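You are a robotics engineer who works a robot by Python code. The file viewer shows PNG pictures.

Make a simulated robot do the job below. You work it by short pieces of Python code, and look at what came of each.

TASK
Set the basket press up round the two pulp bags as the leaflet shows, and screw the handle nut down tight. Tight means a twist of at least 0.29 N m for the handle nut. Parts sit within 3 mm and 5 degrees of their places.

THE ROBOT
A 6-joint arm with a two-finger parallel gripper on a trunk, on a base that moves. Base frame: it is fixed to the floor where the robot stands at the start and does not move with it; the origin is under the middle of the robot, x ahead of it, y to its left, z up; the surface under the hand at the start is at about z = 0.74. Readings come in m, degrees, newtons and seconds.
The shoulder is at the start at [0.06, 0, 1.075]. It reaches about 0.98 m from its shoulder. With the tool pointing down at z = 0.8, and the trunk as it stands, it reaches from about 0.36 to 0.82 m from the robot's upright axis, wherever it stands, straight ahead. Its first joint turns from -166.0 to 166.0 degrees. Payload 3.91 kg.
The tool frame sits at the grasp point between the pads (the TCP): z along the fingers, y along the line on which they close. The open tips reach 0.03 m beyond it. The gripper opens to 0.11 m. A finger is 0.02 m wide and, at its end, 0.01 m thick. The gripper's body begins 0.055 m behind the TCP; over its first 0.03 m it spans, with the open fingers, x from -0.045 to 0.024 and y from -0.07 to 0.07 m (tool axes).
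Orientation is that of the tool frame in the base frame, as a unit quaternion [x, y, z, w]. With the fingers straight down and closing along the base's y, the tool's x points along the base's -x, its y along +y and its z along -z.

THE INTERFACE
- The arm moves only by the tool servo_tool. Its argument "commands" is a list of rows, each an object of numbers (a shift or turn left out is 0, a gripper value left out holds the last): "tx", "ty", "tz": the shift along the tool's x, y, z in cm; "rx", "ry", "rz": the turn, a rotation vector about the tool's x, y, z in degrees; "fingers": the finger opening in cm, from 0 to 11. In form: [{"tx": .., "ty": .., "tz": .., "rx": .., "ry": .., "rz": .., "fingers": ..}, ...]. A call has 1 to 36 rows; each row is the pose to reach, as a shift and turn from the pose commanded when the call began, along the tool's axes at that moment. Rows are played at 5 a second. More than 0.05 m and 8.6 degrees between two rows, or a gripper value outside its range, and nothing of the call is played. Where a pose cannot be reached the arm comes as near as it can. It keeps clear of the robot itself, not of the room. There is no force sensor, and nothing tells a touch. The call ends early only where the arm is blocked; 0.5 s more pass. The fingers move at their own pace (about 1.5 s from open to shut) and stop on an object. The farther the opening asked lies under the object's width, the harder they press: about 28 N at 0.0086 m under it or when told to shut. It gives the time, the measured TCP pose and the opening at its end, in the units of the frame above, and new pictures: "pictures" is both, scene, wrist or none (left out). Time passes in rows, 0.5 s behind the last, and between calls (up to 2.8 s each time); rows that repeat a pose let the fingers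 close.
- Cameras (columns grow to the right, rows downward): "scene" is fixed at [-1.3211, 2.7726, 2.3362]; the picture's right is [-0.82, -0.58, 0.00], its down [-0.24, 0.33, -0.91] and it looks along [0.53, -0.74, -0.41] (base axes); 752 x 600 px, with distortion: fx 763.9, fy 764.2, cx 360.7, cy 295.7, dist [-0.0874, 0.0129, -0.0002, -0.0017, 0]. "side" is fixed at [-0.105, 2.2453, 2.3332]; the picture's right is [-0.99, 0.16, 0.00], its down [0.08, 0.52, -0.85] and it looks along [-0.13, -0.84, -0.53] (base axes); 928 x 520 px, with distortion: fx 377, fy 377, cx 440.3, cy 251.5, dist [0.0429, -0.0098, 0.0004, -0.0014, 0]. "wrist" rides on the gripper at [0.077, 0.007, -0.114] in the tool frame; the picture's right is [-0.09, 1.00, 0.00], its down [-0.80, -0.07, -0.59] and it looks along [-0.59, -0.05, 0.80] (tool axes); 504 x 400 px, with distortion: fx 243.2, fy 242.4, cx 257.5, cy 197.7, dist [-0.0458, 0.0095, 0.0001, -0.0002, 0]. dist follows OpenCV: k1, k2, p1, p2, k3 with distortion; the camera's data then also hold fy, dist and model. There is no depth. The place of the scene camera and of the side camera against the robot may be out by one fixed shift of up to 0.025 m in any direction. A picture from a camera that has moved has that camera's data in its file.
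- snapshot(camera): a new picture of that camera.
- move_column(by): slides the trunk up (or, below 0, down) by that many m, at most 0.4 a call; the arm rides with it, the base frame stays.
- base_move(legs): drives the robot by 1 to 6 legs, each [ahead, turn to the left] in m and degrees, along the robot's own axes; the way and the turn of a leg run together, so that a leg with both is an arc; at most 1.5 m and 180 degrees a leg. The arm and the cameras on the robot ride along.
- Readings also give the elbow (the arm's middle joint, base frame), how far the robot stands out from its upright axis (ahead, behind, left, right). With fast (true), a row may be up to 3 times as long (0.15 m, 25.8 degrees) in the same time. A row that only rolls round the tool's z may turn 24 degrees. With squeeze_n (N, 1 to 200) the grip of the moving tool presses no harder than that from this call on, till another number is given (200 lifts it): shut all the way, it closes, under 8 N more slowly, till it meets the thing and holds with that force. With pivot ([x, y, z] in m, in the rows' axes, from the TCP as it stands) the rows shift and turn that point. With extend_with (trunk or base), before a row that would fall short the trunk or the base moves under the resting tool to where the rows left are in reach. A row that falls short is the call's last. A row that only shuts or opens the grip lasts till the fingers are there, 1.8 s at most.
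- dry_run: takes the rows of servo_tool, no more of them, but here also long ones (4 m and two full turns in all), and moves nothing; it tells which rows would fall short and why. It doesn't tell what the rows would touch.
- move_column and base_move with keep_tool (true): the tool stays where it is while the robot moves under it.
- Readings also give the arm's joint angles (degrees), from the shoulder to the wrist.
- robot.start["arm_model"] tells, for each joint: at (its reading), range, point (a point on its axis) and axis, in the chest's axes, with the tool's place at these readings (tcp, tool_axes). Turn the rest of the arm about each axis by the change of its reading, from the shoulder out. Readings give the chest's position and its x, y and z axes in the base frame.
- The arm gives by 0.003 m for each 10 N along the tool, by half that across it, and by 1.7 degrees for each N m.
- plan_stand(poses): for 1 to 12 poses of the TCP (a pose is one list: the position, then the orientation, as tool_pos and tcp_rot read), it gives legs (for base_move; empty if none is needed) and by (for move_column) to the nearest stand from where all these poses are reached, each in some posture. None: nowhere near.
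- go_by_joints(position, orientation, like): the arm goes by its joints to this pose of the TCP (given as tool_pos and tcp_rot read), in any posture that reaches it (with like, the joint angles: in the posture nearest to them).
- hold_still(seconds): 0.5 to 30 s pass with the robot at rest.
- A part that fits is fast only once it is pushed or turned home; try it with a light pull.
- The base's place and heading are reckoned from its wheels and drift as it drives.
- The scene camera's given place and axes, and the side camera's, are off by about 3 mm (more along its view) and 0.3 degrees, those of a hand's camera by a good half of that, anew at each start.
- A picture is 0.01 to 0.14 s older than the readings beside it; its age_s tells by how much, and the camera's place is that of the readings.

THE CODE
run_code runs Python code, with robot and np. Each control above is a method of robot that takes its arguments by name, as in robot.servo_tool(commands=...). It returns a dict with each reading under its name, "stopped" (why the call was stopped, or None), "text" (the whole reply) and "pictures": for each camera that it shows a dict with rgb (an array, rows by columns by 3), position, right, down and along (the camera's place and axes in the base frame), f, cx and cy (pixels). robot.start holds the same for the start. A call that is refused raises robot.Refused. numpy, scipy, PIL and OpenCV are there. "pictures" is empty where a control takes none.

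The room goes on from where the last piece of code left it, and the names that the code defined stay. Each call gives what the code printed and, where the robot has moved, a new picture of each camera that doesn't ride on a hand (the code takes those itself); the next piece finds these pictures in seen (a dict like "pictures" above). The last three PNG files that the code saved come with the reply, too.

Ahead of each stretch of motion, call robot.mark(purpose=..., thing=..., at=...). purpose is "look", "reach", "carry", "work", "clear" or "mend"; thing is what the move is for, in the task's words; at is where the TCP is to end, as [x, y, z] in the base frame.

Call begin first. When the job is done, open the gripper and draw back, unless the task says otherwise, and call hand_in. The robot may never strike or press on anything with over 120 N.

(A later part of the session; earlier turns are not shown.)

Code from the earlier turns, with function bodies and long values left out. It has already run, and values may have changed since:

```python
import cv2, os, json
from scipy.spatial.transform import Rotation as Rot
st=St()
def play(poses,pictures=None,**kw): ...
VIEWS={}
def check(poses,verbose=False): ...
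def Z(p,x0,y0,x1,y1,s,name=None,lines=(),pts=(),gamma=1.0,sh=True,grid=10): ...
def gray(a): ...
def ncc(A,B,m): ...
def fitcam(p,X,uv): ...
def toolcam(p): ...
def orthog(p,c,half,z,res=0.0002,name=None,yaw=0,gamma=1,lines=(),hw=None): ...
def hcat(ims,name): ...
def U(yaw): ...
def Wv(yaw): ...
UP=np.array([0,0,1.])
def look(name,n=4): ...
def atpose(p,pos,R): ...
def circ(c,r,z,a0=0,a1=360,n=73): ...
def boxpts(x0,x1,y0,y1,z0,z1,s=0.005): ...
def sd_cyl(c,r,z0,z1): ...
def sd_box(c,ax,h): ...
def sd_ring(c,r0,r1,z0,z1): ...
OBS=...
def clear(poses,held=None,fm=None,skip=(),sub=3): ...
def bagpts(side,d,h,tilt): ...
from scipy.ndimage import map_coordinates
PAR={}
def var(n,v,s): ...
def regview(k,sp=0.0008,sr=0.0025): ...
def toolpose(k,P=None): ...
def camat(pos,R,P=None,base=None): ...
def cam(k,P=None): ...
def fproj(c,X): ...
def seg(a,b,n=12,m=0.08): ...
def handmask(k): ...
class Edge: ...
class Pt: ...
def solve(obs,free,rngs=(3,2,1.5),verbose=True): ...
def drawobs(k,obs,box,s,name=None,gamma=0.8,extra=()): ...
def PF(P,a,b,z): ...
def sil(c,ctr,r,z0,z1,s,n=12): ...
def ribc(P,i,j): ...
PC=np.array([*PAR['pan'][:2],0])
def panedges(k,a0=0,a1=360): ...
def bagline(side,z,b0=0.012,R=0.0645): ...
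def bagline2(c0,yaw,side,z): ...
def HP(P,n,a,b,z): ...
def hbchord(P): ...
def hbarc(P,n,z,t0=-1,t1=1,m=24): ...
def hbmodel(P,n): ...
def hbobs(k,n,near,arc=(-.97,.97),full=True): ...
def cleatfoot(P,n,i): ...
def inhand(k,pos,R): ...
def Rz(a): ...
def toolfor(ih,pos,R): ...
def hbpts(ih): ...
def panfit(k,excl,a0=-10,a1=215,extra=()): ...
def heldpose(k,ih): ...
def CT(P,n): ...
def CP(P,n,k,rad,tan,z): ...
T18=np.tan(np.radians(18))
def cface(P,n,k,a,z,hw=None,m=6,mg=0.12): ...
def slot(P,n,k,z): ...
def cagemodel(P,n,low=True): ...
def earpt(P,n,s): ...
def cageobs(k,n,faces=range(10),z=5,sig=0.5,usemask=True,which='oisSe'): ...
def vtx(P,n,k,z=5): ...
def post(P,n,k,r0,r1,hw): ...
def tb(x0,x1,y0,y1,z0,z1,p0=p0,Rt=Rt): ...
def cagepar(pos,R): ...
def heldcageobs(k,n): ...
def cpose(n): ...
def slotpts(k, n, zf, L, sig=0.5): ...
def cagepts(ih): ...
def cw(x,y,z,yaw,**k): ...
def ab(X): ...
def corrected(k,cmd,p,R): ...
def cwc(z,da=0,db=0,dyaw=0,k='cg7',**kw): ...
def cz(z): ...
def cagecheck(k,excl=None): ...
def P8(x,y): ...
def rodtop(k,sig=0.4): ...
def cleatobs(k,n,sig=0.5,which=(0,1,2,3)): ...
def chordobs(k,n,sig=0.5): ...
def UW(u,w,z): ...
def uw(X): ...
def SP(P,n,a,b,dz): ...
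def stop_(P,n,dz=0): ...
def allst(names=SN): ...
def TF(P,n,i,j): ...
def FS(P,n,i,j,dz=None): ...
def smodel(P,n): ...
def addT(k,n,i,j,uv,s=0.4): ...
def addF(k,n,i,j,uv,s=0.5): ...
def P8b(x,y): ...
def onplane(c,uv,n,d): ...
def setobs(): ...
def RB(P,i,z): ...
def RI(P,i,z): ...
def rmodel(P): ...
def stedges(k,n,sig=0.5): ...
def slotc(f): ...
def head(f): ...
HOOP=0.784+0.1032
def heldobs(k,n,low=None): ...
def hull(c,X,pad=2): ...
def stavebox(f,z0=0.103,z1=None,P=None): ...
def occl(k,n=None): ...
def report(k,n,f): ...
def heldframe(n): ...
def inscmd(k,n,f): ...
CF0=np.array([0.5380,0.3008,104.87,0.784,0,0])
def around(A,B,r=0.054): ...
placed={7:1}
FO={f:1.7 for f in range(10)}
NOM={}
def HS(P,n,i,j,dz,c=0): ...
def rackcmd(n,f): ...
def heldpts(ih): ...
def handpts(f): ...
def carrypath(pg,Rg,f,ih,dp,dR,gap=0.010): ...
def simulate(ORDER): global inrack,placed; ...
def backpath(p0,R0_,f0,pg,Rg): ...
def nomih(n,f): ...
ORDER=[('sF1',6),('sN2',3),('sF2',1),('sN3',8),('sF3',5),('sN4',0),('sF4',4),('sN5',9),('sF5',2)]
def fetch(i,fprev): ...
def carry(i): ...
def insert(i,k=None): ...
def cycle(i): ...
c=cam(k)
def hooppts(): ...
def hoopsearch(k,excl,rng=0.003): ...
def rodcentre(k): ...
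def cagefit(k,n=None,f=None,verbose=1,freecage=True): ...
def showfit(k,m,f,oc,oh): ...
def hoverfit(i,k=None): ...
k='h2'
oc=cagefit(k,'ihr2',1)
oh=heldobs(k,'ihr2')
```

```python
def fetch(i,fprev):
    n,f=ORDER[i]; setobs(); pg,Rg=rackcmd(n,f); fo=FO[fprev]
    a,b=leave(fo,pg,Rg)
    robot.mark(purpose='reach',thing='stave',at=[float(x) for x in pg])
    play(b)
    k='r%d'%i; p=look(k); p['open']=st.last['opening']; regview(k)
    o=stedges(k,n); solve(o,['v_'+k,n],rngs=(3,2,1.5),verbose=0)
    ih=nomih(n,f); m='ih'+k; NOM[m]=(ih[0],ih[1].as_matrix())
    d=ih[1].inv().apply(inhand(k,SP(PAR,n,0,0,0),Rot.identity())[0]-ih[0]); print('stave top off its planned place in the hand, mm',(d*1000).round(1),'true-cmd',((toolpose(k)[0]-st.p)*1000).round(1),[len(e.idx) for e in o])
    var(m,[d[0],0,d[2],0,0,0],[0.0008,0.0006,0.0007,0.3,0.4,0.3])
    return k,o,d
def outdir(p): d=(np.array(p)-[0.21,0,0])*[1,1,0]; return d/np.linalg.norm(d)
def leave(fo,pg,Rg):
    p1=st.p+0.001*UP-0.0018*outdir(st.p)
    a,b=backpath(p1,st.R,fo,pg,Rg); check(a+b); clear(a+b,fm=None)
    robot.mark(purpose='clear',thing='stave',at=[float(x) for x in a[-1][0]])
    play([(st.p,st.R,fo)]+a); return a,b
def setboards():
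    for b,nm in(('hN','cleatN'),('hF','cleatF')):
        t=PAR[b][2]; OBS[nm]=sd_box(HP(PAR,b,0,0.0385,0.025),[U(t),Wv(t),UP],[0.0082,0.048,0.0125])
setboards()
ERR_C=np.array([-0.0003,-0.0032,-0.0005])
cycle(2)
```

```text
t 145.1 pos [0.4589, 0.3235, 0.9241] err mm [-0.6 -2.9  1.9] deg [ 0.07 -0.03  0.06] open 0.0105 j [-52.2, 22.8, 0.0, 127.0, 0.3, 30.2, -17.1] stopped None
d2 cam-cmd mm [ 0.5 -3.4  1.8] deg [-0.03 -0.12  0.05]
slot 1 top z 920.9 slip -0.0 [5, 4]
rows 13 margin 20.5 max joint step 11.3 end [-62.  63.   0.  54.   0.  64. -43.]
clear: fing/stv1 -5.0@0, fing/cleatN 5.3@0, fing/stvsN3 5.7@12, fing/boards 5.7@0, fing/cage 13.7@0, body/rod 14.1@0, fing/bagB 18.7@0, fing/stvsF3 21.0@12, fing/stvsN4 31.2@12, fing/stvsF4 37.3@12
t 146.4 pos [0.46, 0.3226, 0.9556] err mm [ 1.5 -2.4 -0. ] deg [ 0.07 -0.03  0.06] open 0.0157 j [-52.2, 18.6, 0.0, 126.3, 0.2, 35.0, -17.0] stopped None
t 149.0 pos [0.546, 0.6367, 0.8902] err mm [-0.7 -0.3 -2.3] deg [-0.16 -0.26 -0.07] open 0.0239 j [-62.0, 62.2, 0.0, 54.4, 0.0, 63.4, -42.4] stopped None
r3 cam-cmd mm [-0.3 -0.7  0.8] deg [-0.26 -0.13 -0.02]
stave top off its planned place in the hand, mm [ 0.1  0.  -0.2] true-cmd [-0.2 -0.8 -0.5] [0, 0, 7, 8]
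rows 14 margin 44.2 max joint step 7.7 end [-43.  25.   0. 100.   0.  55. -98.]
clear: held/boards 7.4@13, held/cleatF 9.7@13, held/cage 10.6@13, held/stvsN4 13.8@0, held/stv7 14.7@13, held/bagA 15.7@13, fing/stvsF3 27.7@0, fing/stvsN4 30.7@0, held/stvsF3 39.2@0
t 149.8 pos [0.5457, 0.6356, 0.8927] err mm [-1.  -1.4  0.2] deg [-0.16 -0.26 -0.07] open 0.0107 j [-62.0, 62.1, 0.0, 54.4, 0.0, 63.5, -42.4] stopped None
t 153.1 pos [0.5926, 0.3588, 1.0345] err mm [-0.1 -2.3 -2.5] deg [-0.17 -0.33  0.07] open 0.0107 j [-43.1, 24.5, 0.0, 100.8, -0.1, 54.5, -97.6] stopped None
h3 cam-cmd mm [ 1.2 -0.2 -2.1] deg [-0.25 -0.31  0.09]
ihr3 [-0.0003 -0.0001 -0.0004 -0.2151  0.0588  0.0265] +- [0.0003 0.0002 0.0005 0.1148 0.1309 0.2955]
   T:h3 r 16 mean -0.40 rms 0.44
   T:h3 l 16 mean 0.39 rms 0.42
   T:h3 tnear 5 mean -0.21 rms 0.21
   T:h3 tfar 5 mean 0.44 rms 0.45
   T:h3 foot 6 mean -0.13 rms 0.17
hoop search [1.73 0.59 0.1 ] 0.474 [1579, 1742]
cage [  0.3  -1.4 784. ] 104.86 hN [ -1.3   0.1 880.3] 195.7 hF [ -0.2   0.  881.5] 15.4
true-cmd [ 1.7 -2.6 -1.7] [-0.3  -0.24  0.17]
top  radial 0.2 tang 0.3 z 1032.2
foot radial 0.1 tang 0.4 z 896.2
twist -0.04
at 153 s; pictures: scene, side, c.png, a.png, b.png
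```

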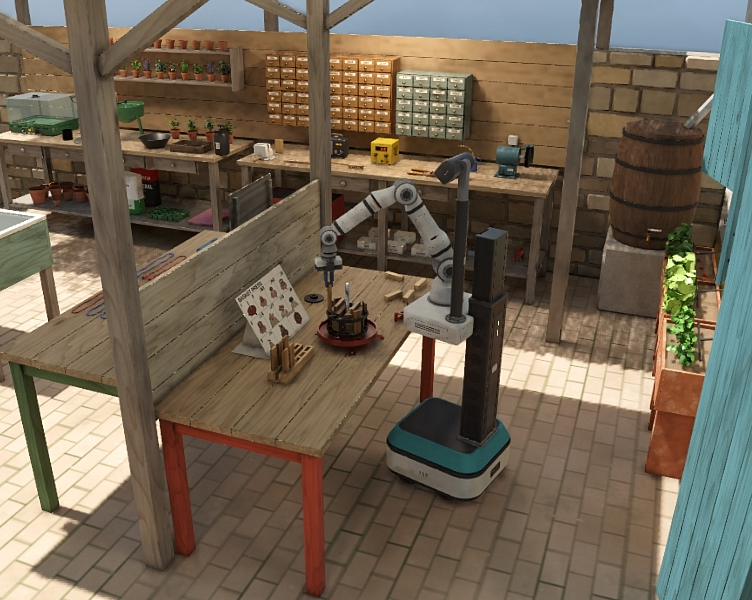

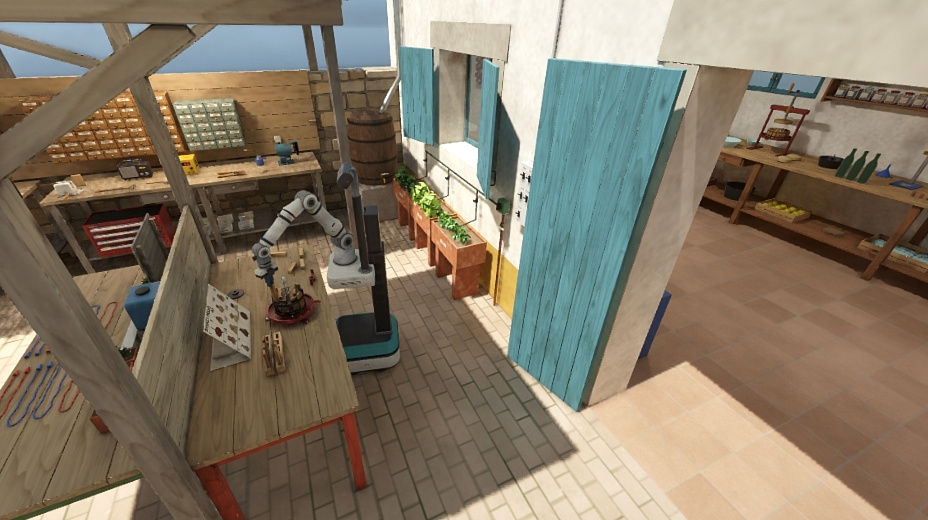

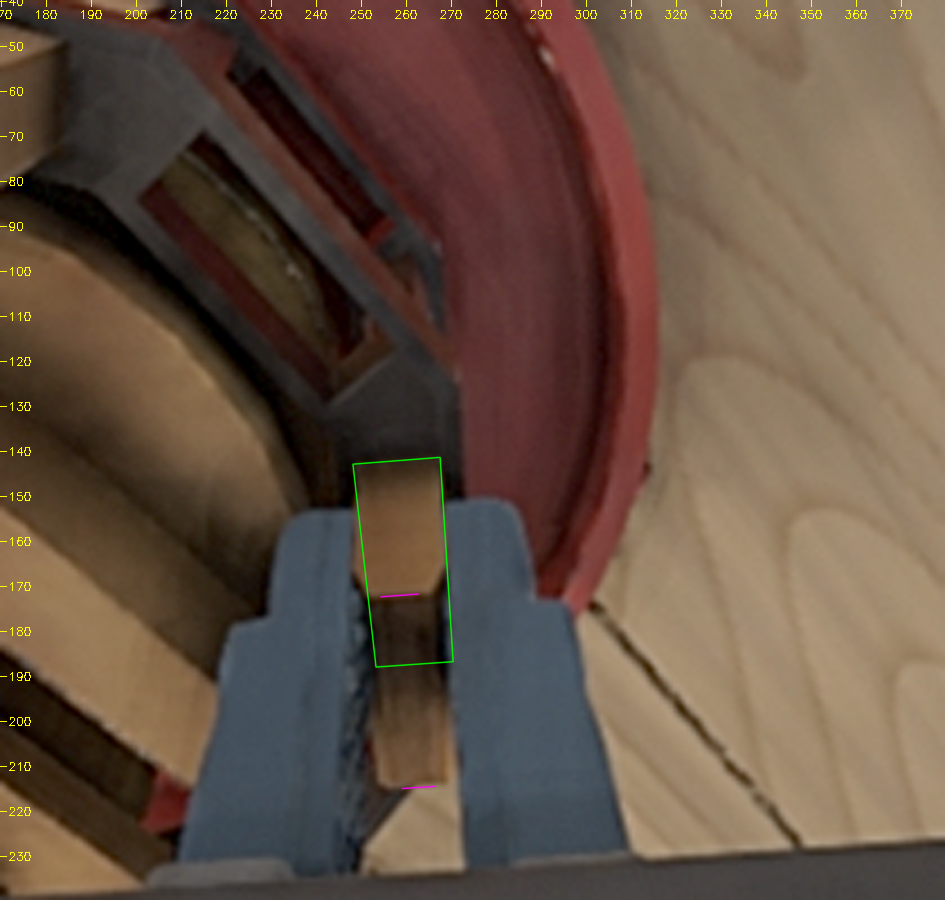

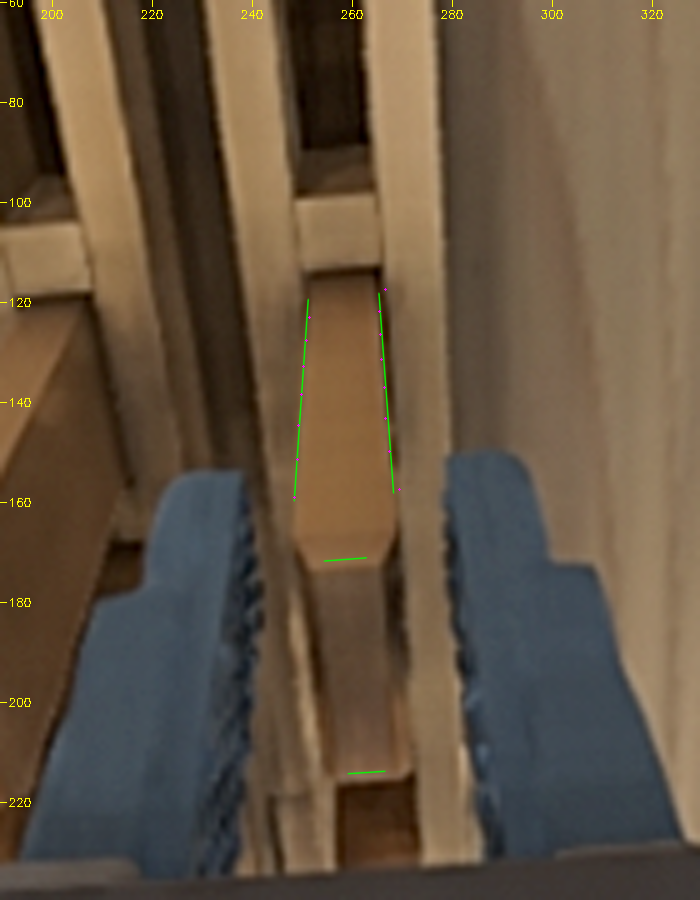

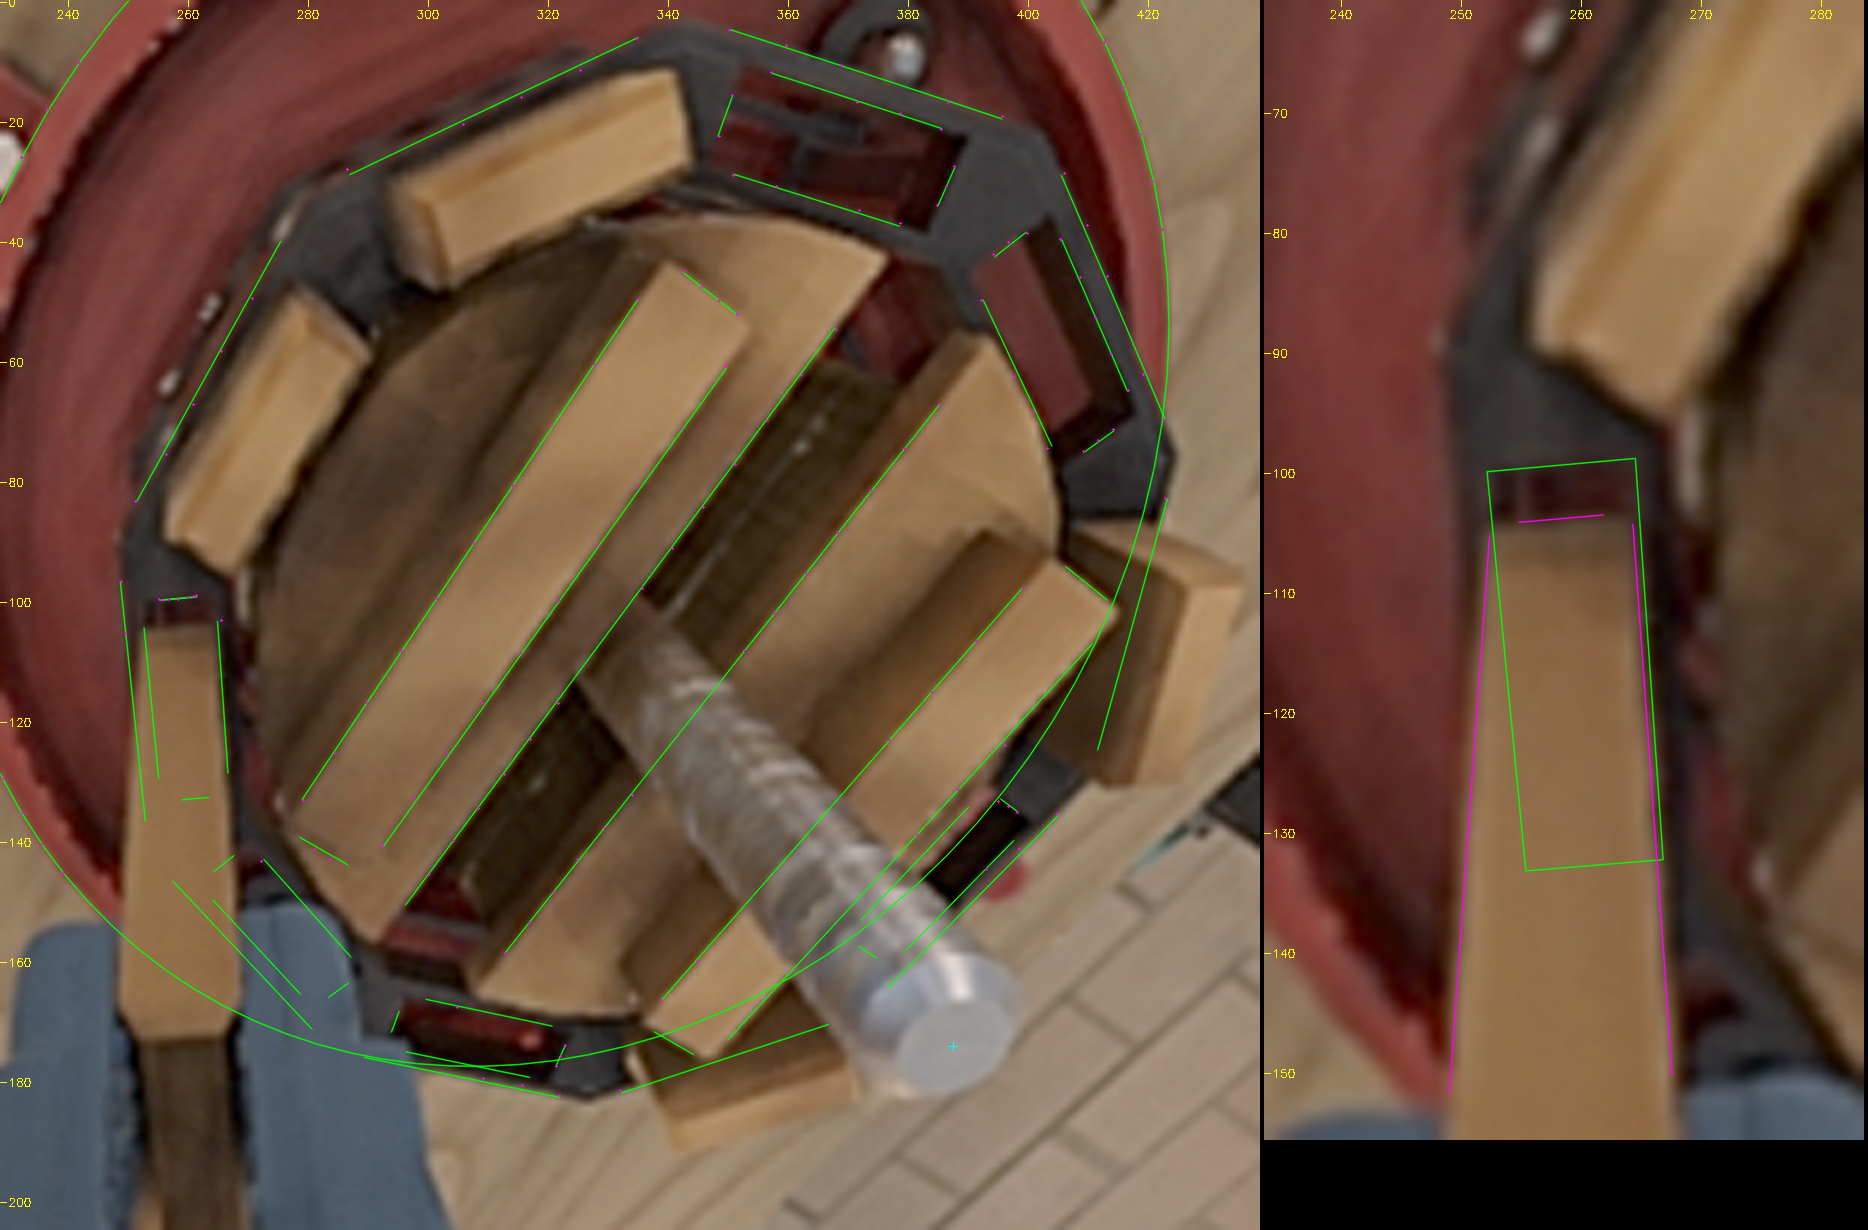

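```python
setboards(); ERR_C=np.array([0.0002,-0.003,-0.0008])
cycle(3)
```

```text
t 155.5 pos [0.5924, 0.3585, 0.9245] err mm [-0.5 -2.2  1.2] deg [-0.18 -0.29  0.03] open 0.0107 j [-43.1, 34.0, 0.0, 105.5, -0.2, 40.4, -97.5] stopped None
d3 cam-cmd mm [ 1.1 -1.3  0.9] deg [-0.27 -0.3  -0.  ]
slot 8 top z 921.2 slip 0.1 [5, 5]
rows 13 margin 35.8 max joint step 11.4 end [-59.  70.   0.  39.   3.  69. -47.]
clear: fing/stv8 -3.8@0, fing/cleatF 2.4@0, fing/stvsF3 5.7@12, fing/boards 6.7@0, body/rod 12.5@0, fing/stv7 14.3@0, fing/cage 14.6@0, fing/bagA 19.6@0, fing/stvsF4 22.7@12, fing/stvsN4 32.7@12
t 157.0 pos [0.5901, 0.3854, 0.9683] err mm [-1.8 -2.7  0.5] deg [ 0.11 -0.03  0.04] open 0.0161 j [-45.1, 31.8, 0.0, 100.7, 0.5, 47.2, -93.5] stopped None
t 159.5 pos [0.5937, 0.656, 0.8926] err mm [-1.1 -0.7 -0.2] deg [-0.16 -0.21  0.27] open 0.0239 j [-58.7, 69.3, 0.0, 39.7, 3.2, 68.2, -47.1] stopped None
r4 cam-cmd mm [ 1.4 -1.  -1.2] deg [-0.35 -0.07  0.24]
stave top off its planned place in the hand, mm [-0.  -0.4 -0.9] true-cmd [-0.1 -1.  -1.2] [4, 4, 8, 7]
rows 17 margin 28.1 max joint step 9.6 end [-33.  12.   0. 119.   0.  45.  -0.]
clear: held/boards 3.3@16, held/stv6 9.0@15, held/cage 11.0@16, held/cleatF 12.3@15, held/stvsF4 13.7@0, held/stv8 15.0@10, held/stv7 15.1@12, held/bagA 16.0@16, fing/stvsF4 22.0@0, held/rod 27.2@12, held/bagB 28.0@16, fing/stvsN4 37.6@0
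t 160.2 pos [0.5934, 0.6553, 0.8905] err mm [-1.4 -1.4 -2.3] deg [-0.26 -0.12 -0.14] open 0.0106 j [-58.7, 69.3, 0.0, 39.9, 3.2, 68.0, -46.6] stopped None
t 164.0 pos [0.5792, 0.236, 1.0376] err mm [-0.9 -1.8  0.7] deg [-0.28 -0.16  0.17] open 0.0106 j [-32.5, 12.2, 0.0, 119.1, -0.1, 44.5, -0.3] stopped None
h4 cam-cmd mm [ 0.2 -1.2  0.5] deg [-0.22 -0.09  0.07]
ihr4 [-0.0003  0.     -0.0016 -0.0261 -0.2082  0.0674] +- [0.0003 0.0002 0.0005 0.1156 0.1288 0.2957]
   T:h4 r 14 mean -0.36 rms 0.38
   T:h4 l 16 mean 0.34 rms 0.40
   T:h4 tnear 5 mean -0.13 rms 0.18
   T:h4 tfar 5 mean 0.15 rms 0.19
   T:h4 foot 6 mean -0.05 rms 0.30
hoop search [-1.29 -1.11 -0.2 ] 0.462 [1177, 1151]
cage [ -0.4   0.4 784. ] 104.76 hN [ -0.6  -1.2 880.4] 195.6 hF [ -0.2  -0.8 881.5] 15.1
true-cmd [-0.1 -2.2  0.2] [-0.2  -0.07  0.09]
top  radial -0.9 tang 2.4 z 1034.9
foot radial -0.4 tang 2.5 z 898.9
twist -0.03
at 164 s; pictures: scene, side, c.png, a.png, b.png
```

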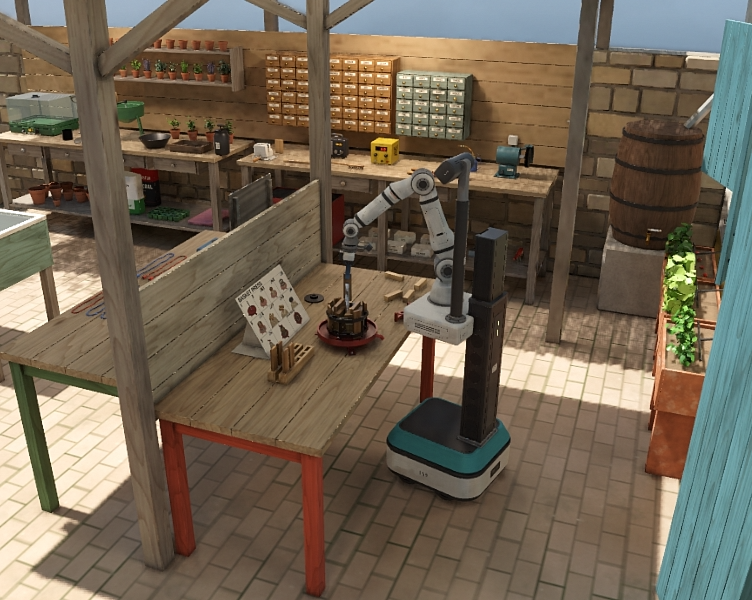

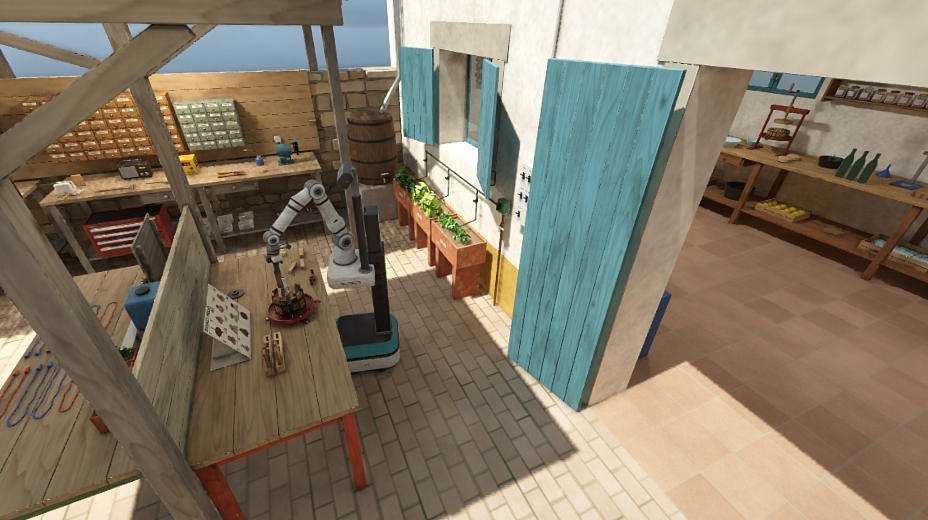

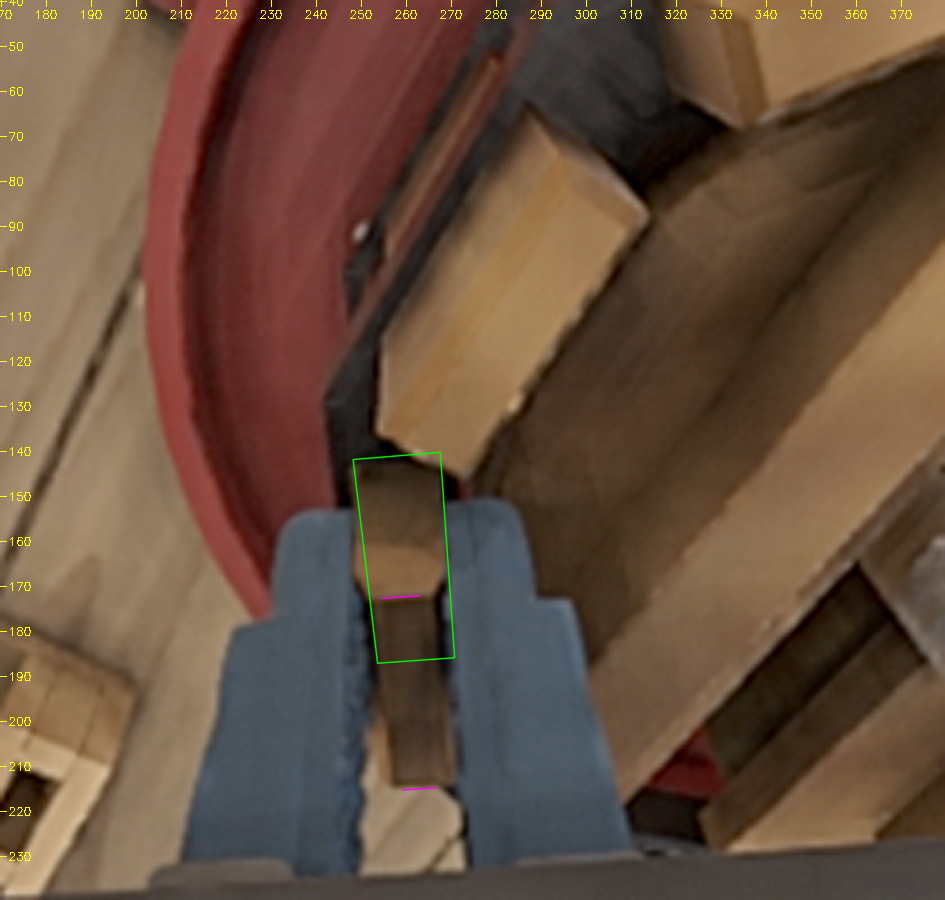

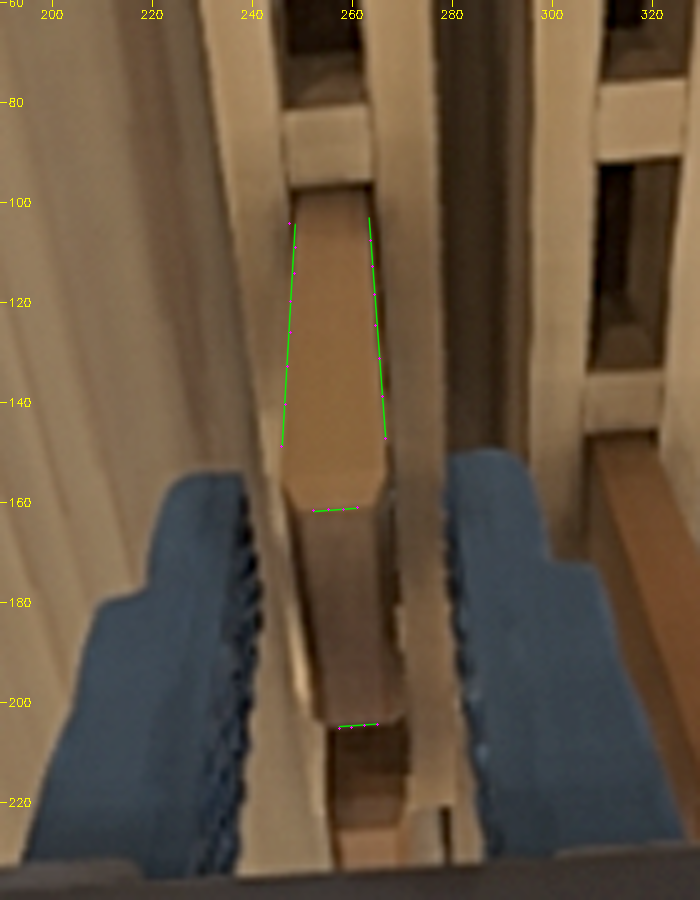

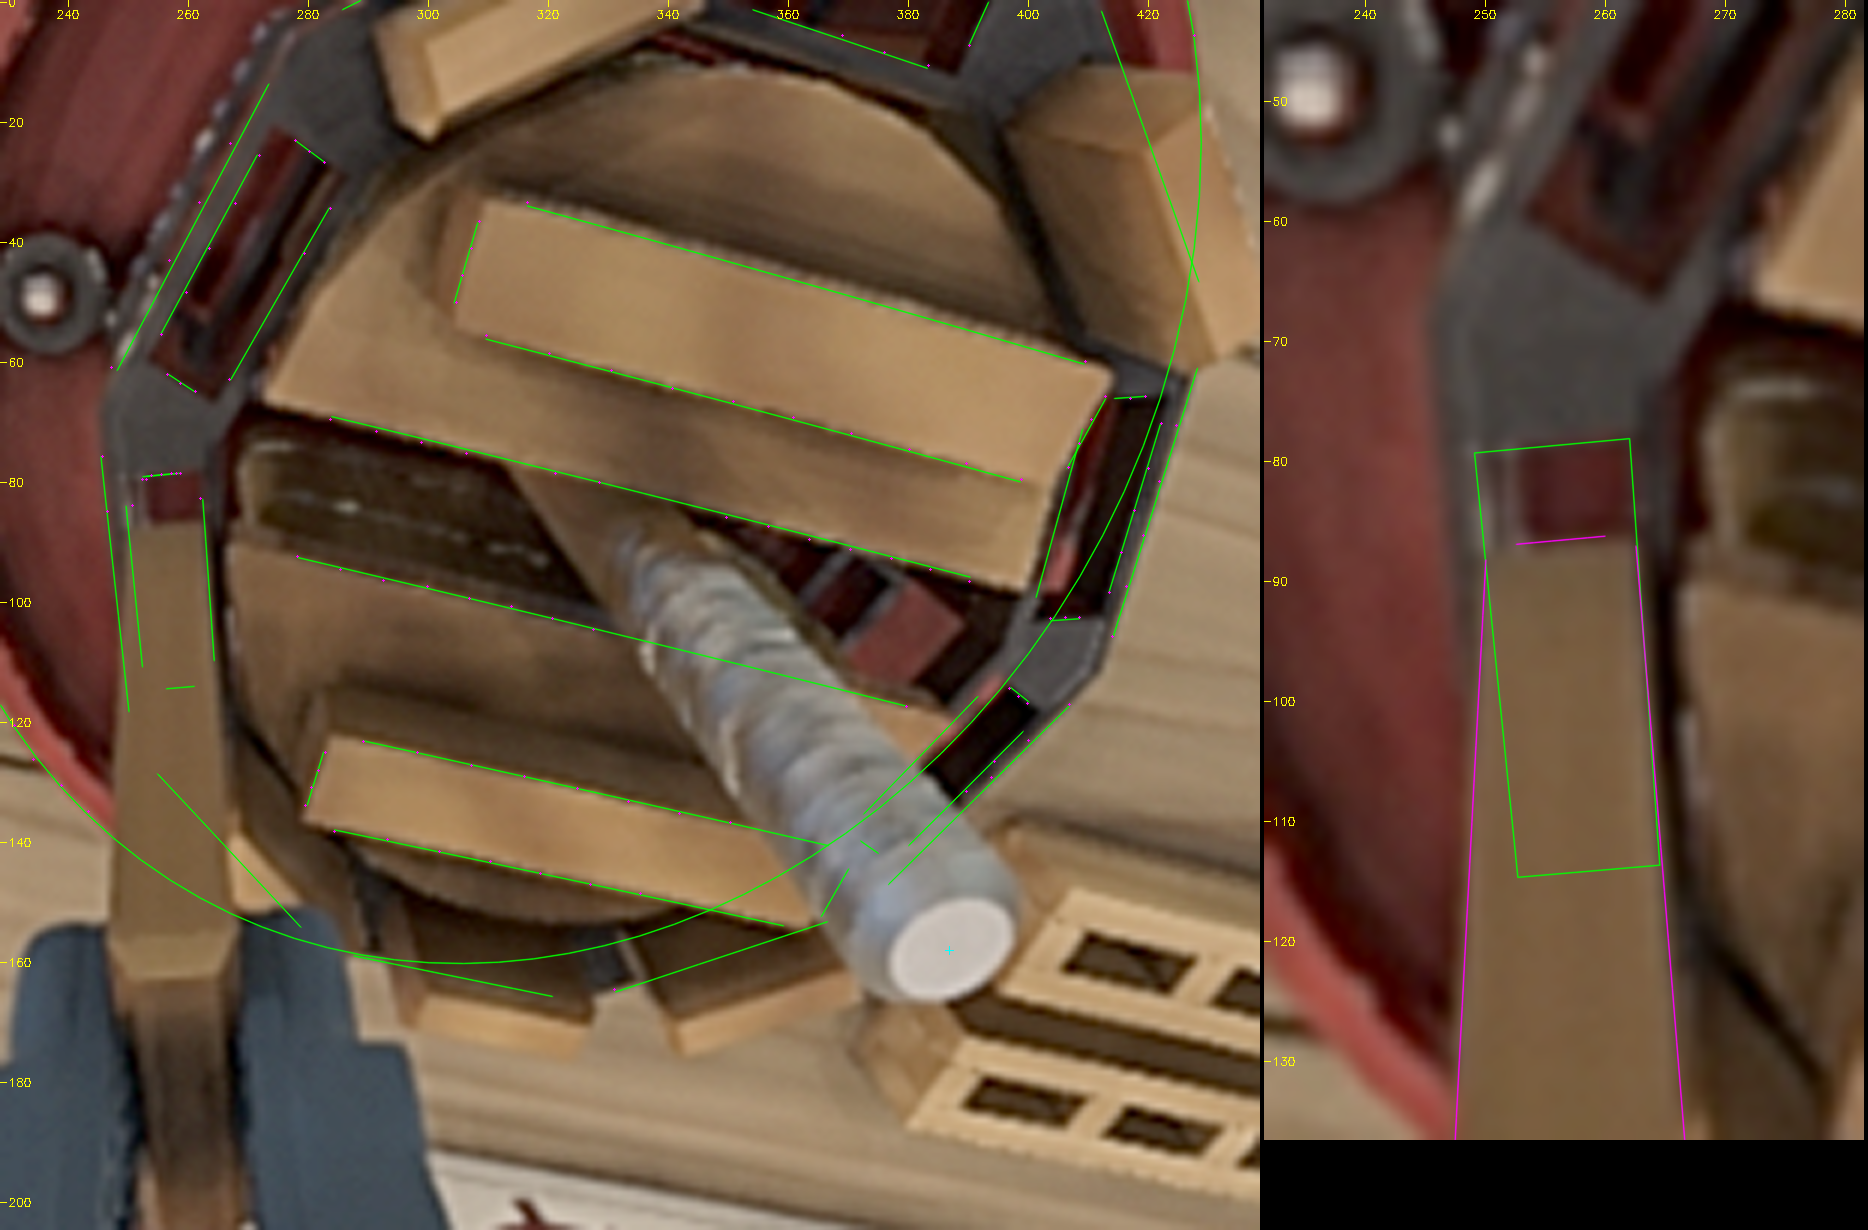

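```python
setboards(); ERR_C=np.array([0.0002,-0.0028,-0.0005]); ERR_R=np.array([-0.0002,-0.0012,-0.0009])
cycle(4)
```

```text
t 166.5 pos [0.5787, 0.2331, 0.923] err mm [ 0.1 -2.7  2.4] deg [-0.   -0.17  0.19] open 0.0106 j [-32.0, 24.3, 0.0, 124.5, 1.0, 27.1, -1.7] stopped None
d4 cam-cmd mm [-1.2 -2.3  2.3] deg [0.01 0.12 0.15]
slot 5 top z 920.6 slip 0.0 [5, 5]
rows 18 margin 22.5 max joint step 11.7 end [-64.  70.   0.  37.   3.  69. -41.]
clear: fing/stv5 -5.2@0, fing/boards 3.4@0, fing/stvsN4 5.5@17, fing/cleatF 7.8@1, body/rod 11.1@0, fing/cage 11.3@0, fing/bagA 16.9@0, fing/stv6 18.3@0, fing/stvsF4 20.9@17, fing/rod 21.8@4, fing/stvsN5 23.0@17, fing/bagB 30.0@0, fing/stvsF5 32.7@17, fing/cleatN 38.3@0
t 168.0 pos [0.5777, 0.232, 0.9505] err mm [ 0.6 -2.8 -1.6] deg [-0.03 -0.06  0.19] open 0.0169 j [-31.9, 20.6, 0.0, 123.9, 0.8, 31.3, -1.5] stopped None
t 171.6 pos [0.5317, 0.6903, 0.8924] err mm [-0.7 -2.9 -1. ] deg [-0.02 -0.02  0.03] open 0.024 j [-64.2, 69.4, 0.0, 39.3, 3.1, 68.1, -41.2] stopped None
r5 cam-cmd mm [-0.  -1.3 -0.5] deg [-0.1  -0.06 -0.18]
stave top off its planned place in the hand, mm [-1.6 -0.3 -0.2] true-cmd [-0.2 -2.  -1.1] [4, 4, 7, 5]
rows 15 margin 32.5 max joint step 11.1 end [-53.  15.   0. 114.  -2.  46.  22.]
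clear: held/boards 7.5@14, held/cage 10.7@14, held/stvsN5 12.4@0, held/stv1 14.0@14, held/bagB 16.8@14, held/cleatN 20.2@14, fing/stvsN5 22.4@0, fing/stvsF4 27.7@0, held/bagA 29.6@14, fing/stvsF5 37.5@0, held/stvsF4 39.0@0
t 172.6 pos [0.5318, 0.6904, 0.8921] err mm [-0.6 -2.8 -1.3] deg [-0.02 -0.02  0.03] open 0.011 j [-64.2, 69.5, 0.0, 39.2, 3.1, 68.1, -41.2] stopped None
t 176.0 pos [0.4889, 0.3682, 1.0363] err mm [-2.4 -0.7 -1.1] deg [ 0.01 -0.32 -0.05] open 0.011 j [-53.3, 15.1, 0.0, 115.2, -2.2, 45.7, 22.2] stopped None
h5 cam-cmd mm [-1.5 -1.8  0.6] deg [-0.13 -0.28 -0.05]
ihr5 [-0.0015 -0.     -0.0004  0.0521 -0.2315  0.0454] +- [0.0003 0.0002 0.0005 0.1176 0.1252 0.2958]
   T:h5 r 16 mean -0.36 rms 0.39
   T:h5 l 16 mean 0.39 rms 0.42
   T:h5 tnear 5 mean -0.24 rms 0.26
   T:h5 tfar 5 mean 0.46 rms 0.48
   T:h5 foot 5 mean -0.10 rms 0.12
hoop search [-0.13  1.59  0.06] 0.431 [1129, 1156]
cage [  1.1   0.5 784. ] 104.8 hN [ -2.3  -2.3 880.4] 195.9 hF [ -0.2  -1.3 881.5] 15.1
true-cmd [-1.8 -1.4 -0.3] [-0.13 -0.2  -0.07]
top  radial 0.8 tang 1.3 z 1033.7
foot radial 0.2 tang 1.1 z 897.7
twist -0.31
at 176 s; pictures: scene, side, c.png, a.png, b.png
```

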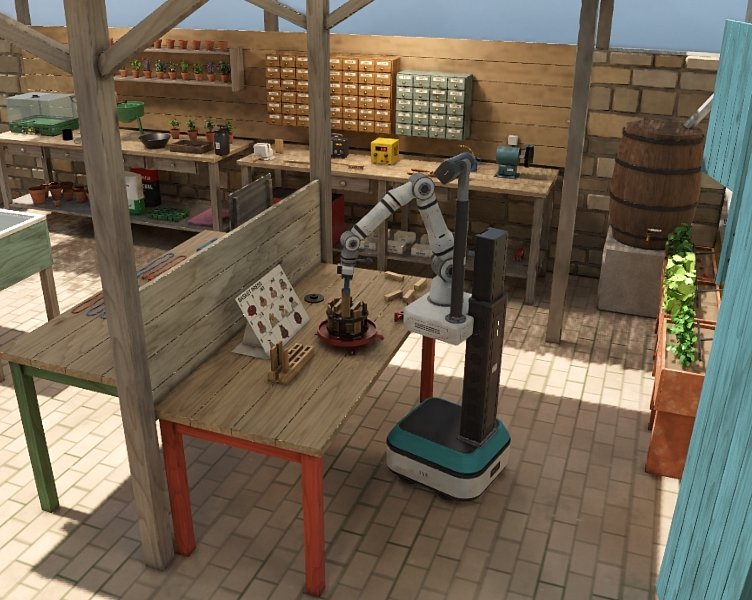

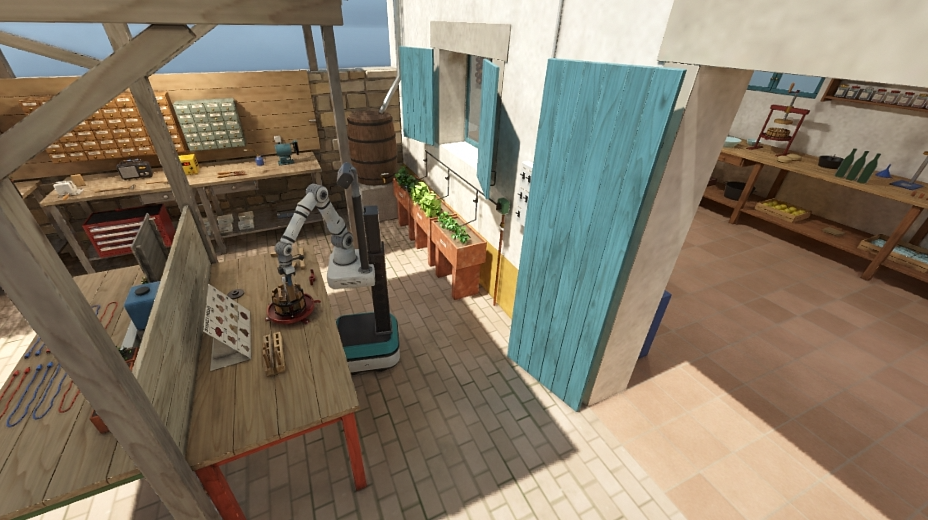

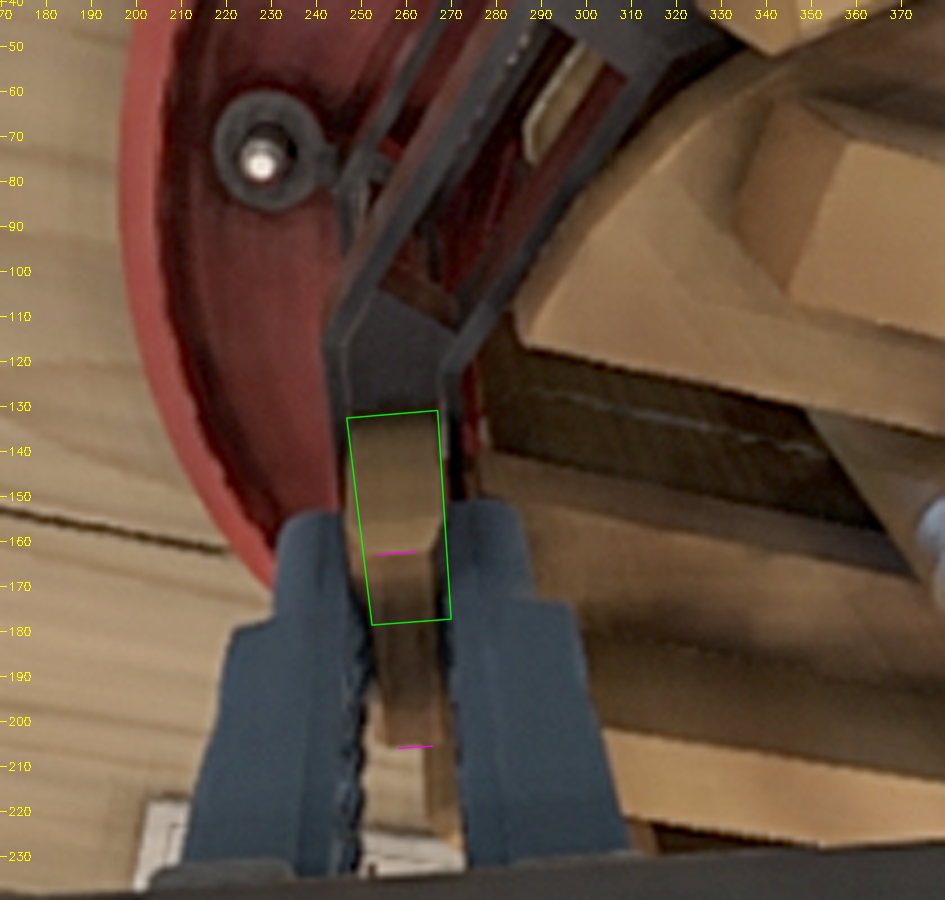

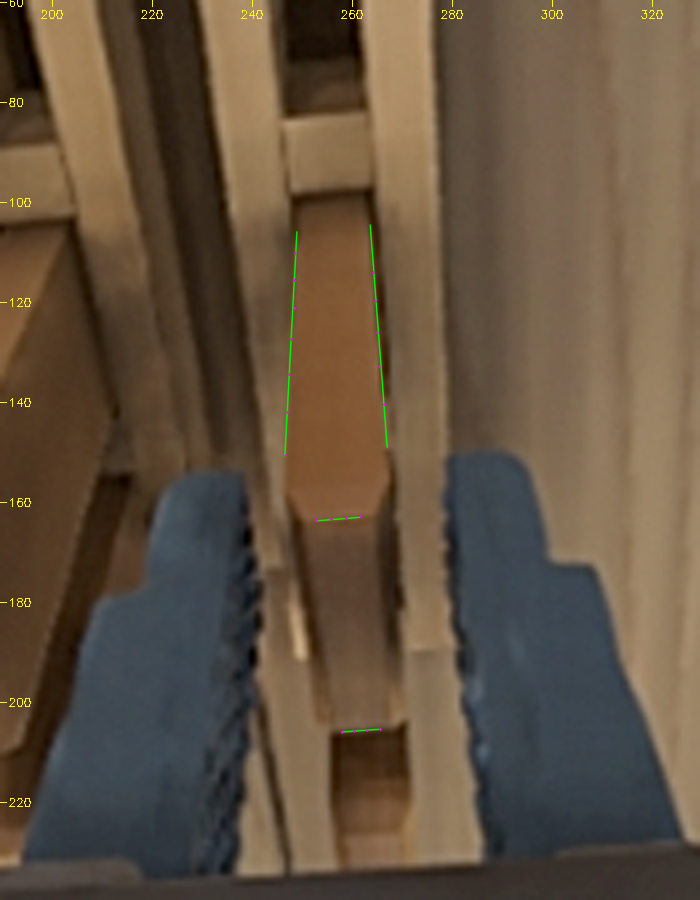

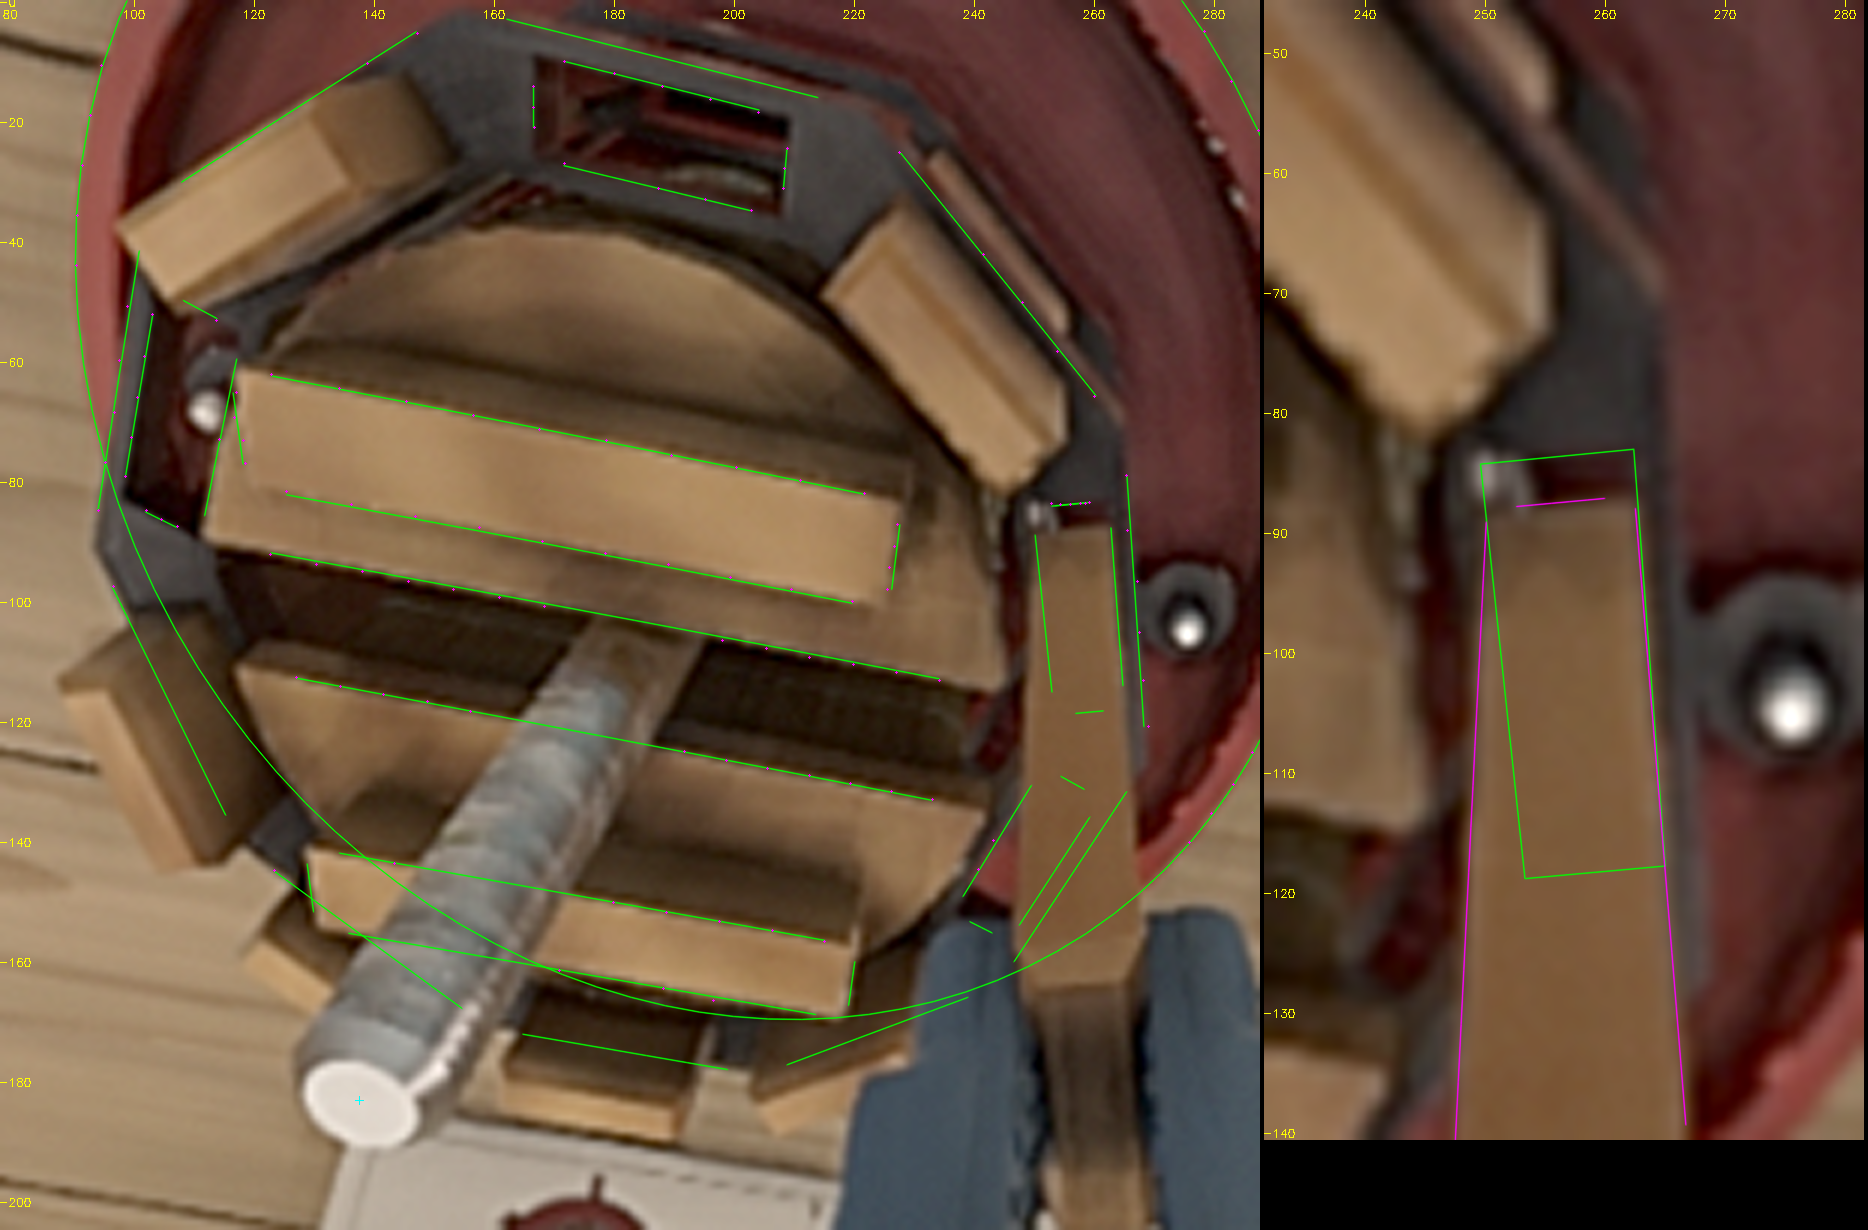

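```python
ERR_C=np.array([-0.0004,-0.0026,-0.0005]); ERR_R=np.array([-0.0002,-0.0014,-0.001])
cycle(5)
```

```text
t 178.5 pos [0.4921, 0.3663, 0.9247] err mm [-0.8 -2.6  2.5] deg [ 0.11 -0.21  0.12] open 0.011 j [-52.8, 26.6, 0.0, 119.8, -2.1, 29.6, 21.7] stopped None
d5 cam-cmd mm [-1.5 -1.8  3. ] deg [ 0.04 -0.11  0.03]
slot 0 top z 921.6 slip -0.1 [5, 5]
rows 16 margin 27.6 max joint step 15.4 end [-59.  74.   0.  31.  11.  66. -49.]
clear: fing/stv0 -3.4@0, fing/boards 4.9@0, fing/stvsF4 5.5@15, fing/cleatN 9.4@0, body/rod 12.4@0, fing/cage 12.9@0, fing/bagB 17.9@0, fing/stv1 17.9@0, fing/stvsF5 21.3@14, fing/bagA 31.9@0, fing/stvsN5 32.4@14
t 179.9 pos [0.4916, 0.366, 0.9514] err mm [-0.2 -1.5 -2.1] deg [ 0.15 -0.32  0.01] open 0.0169 j [-52.7, 23.4, 0.0, 119.4, -1.9, 33.2, 21.4] stopped None
t 183.0 pos [0.5827, 0.702, 0.893] err mm [-0.1 -2.  -1.1] deg [ 0.24 -0.05  0.22] open 0.024 j [-59.3, 72.4, 0.0, 33.8, 11.3, 63.9, -49.3] stopped None
r6 cam-cmd mm [-0.2 -0.4  0.4] deg [-0.02 -0.04  0.01]
stave top off its planned place in the hand, mm [ 0.5  0.6 -0. ] true-cmd [ 0.  -0.8 -1.1] [4, 4, 8, 8]
rows 19 margin 20.5 max joint step 9.2 end [ -30.   14.    0.  117.    9.   60. -152.]
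clear: held/boards 2.7@18, held/stv5 10.4@16, held/cage 10.7@18, held/cleatN 10.9@17, held/stv3 11.1@17, held/stvsF5 14.4@0, held/stv8 15.0@12, held/stv7 15.0@12, held/bagB 15.7@18, held/stv6 16.0@13, held/cleatF 20.0@14, held/rod 20.5@14, fing/stvsF5 20.6@0, held/bagA 25.6@18, fing/stvsN5 37.2@0
t 183.8 pos [0.583, 0.7021, 0.8934] err mm [ 0.2 -1.9 -0.7] deg [ 0.24 -0.05  0.22] open 0.0108 j [-59.3, 72.5, 0.0, 33.6, 11.3, 64.1, -49.3] stopped None
t 188.1 pos [0.5347, 0.2229, 1.0369] err mm [-0.4 -2.6 -1.1] deg [-0.03 -0.29  0.09] open 0.0108 j [-30.4, 13.8, 0.0, 117.8, 9.0, 60.1, -151.6] stopped None
h6 cam-cmd mm [ 2.  -0.3  0.3] deg [-0.09 -0.44  0.04]
ihr6 [ 0.0003 -0.0001  0.0006 -0.1579  0.2397  0.0001] +- [0.0004 0.0002 0.0004 0.1281 0.113  0.2952]
   T:h6 r 16 mean -0.18 rms 0.31
   T:h6 l 16 mean 0.21 rms 0.36
   T:h6 tnear 5 mean -0.20 rms 0.23
   T:h6 tfar 5 mean 0.77 rms 0.78
   T:h6 foot 6 mean -0.07 rms 0.08
hoop search [ 2.58 -1.36 -0.03] 0.448 [789, 1009]
cage [ -0.6  -1.7 784. ] 104.57 hN [ -1.1  -1.4 880.5] 195.8 hF [  0.5  -0.2 881.6] 15.1
true-cmd [ 1.5 -2.9 -0.1] [ 0.06 -0.29  0.05]
top  radial -0.8 tang -0.4 z 1032.9
foot radial -0.9 tang -0.3 z 896.9
twist 0.13
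at 188 s; pictures: scene, side, c.png, a.png, b.png
```

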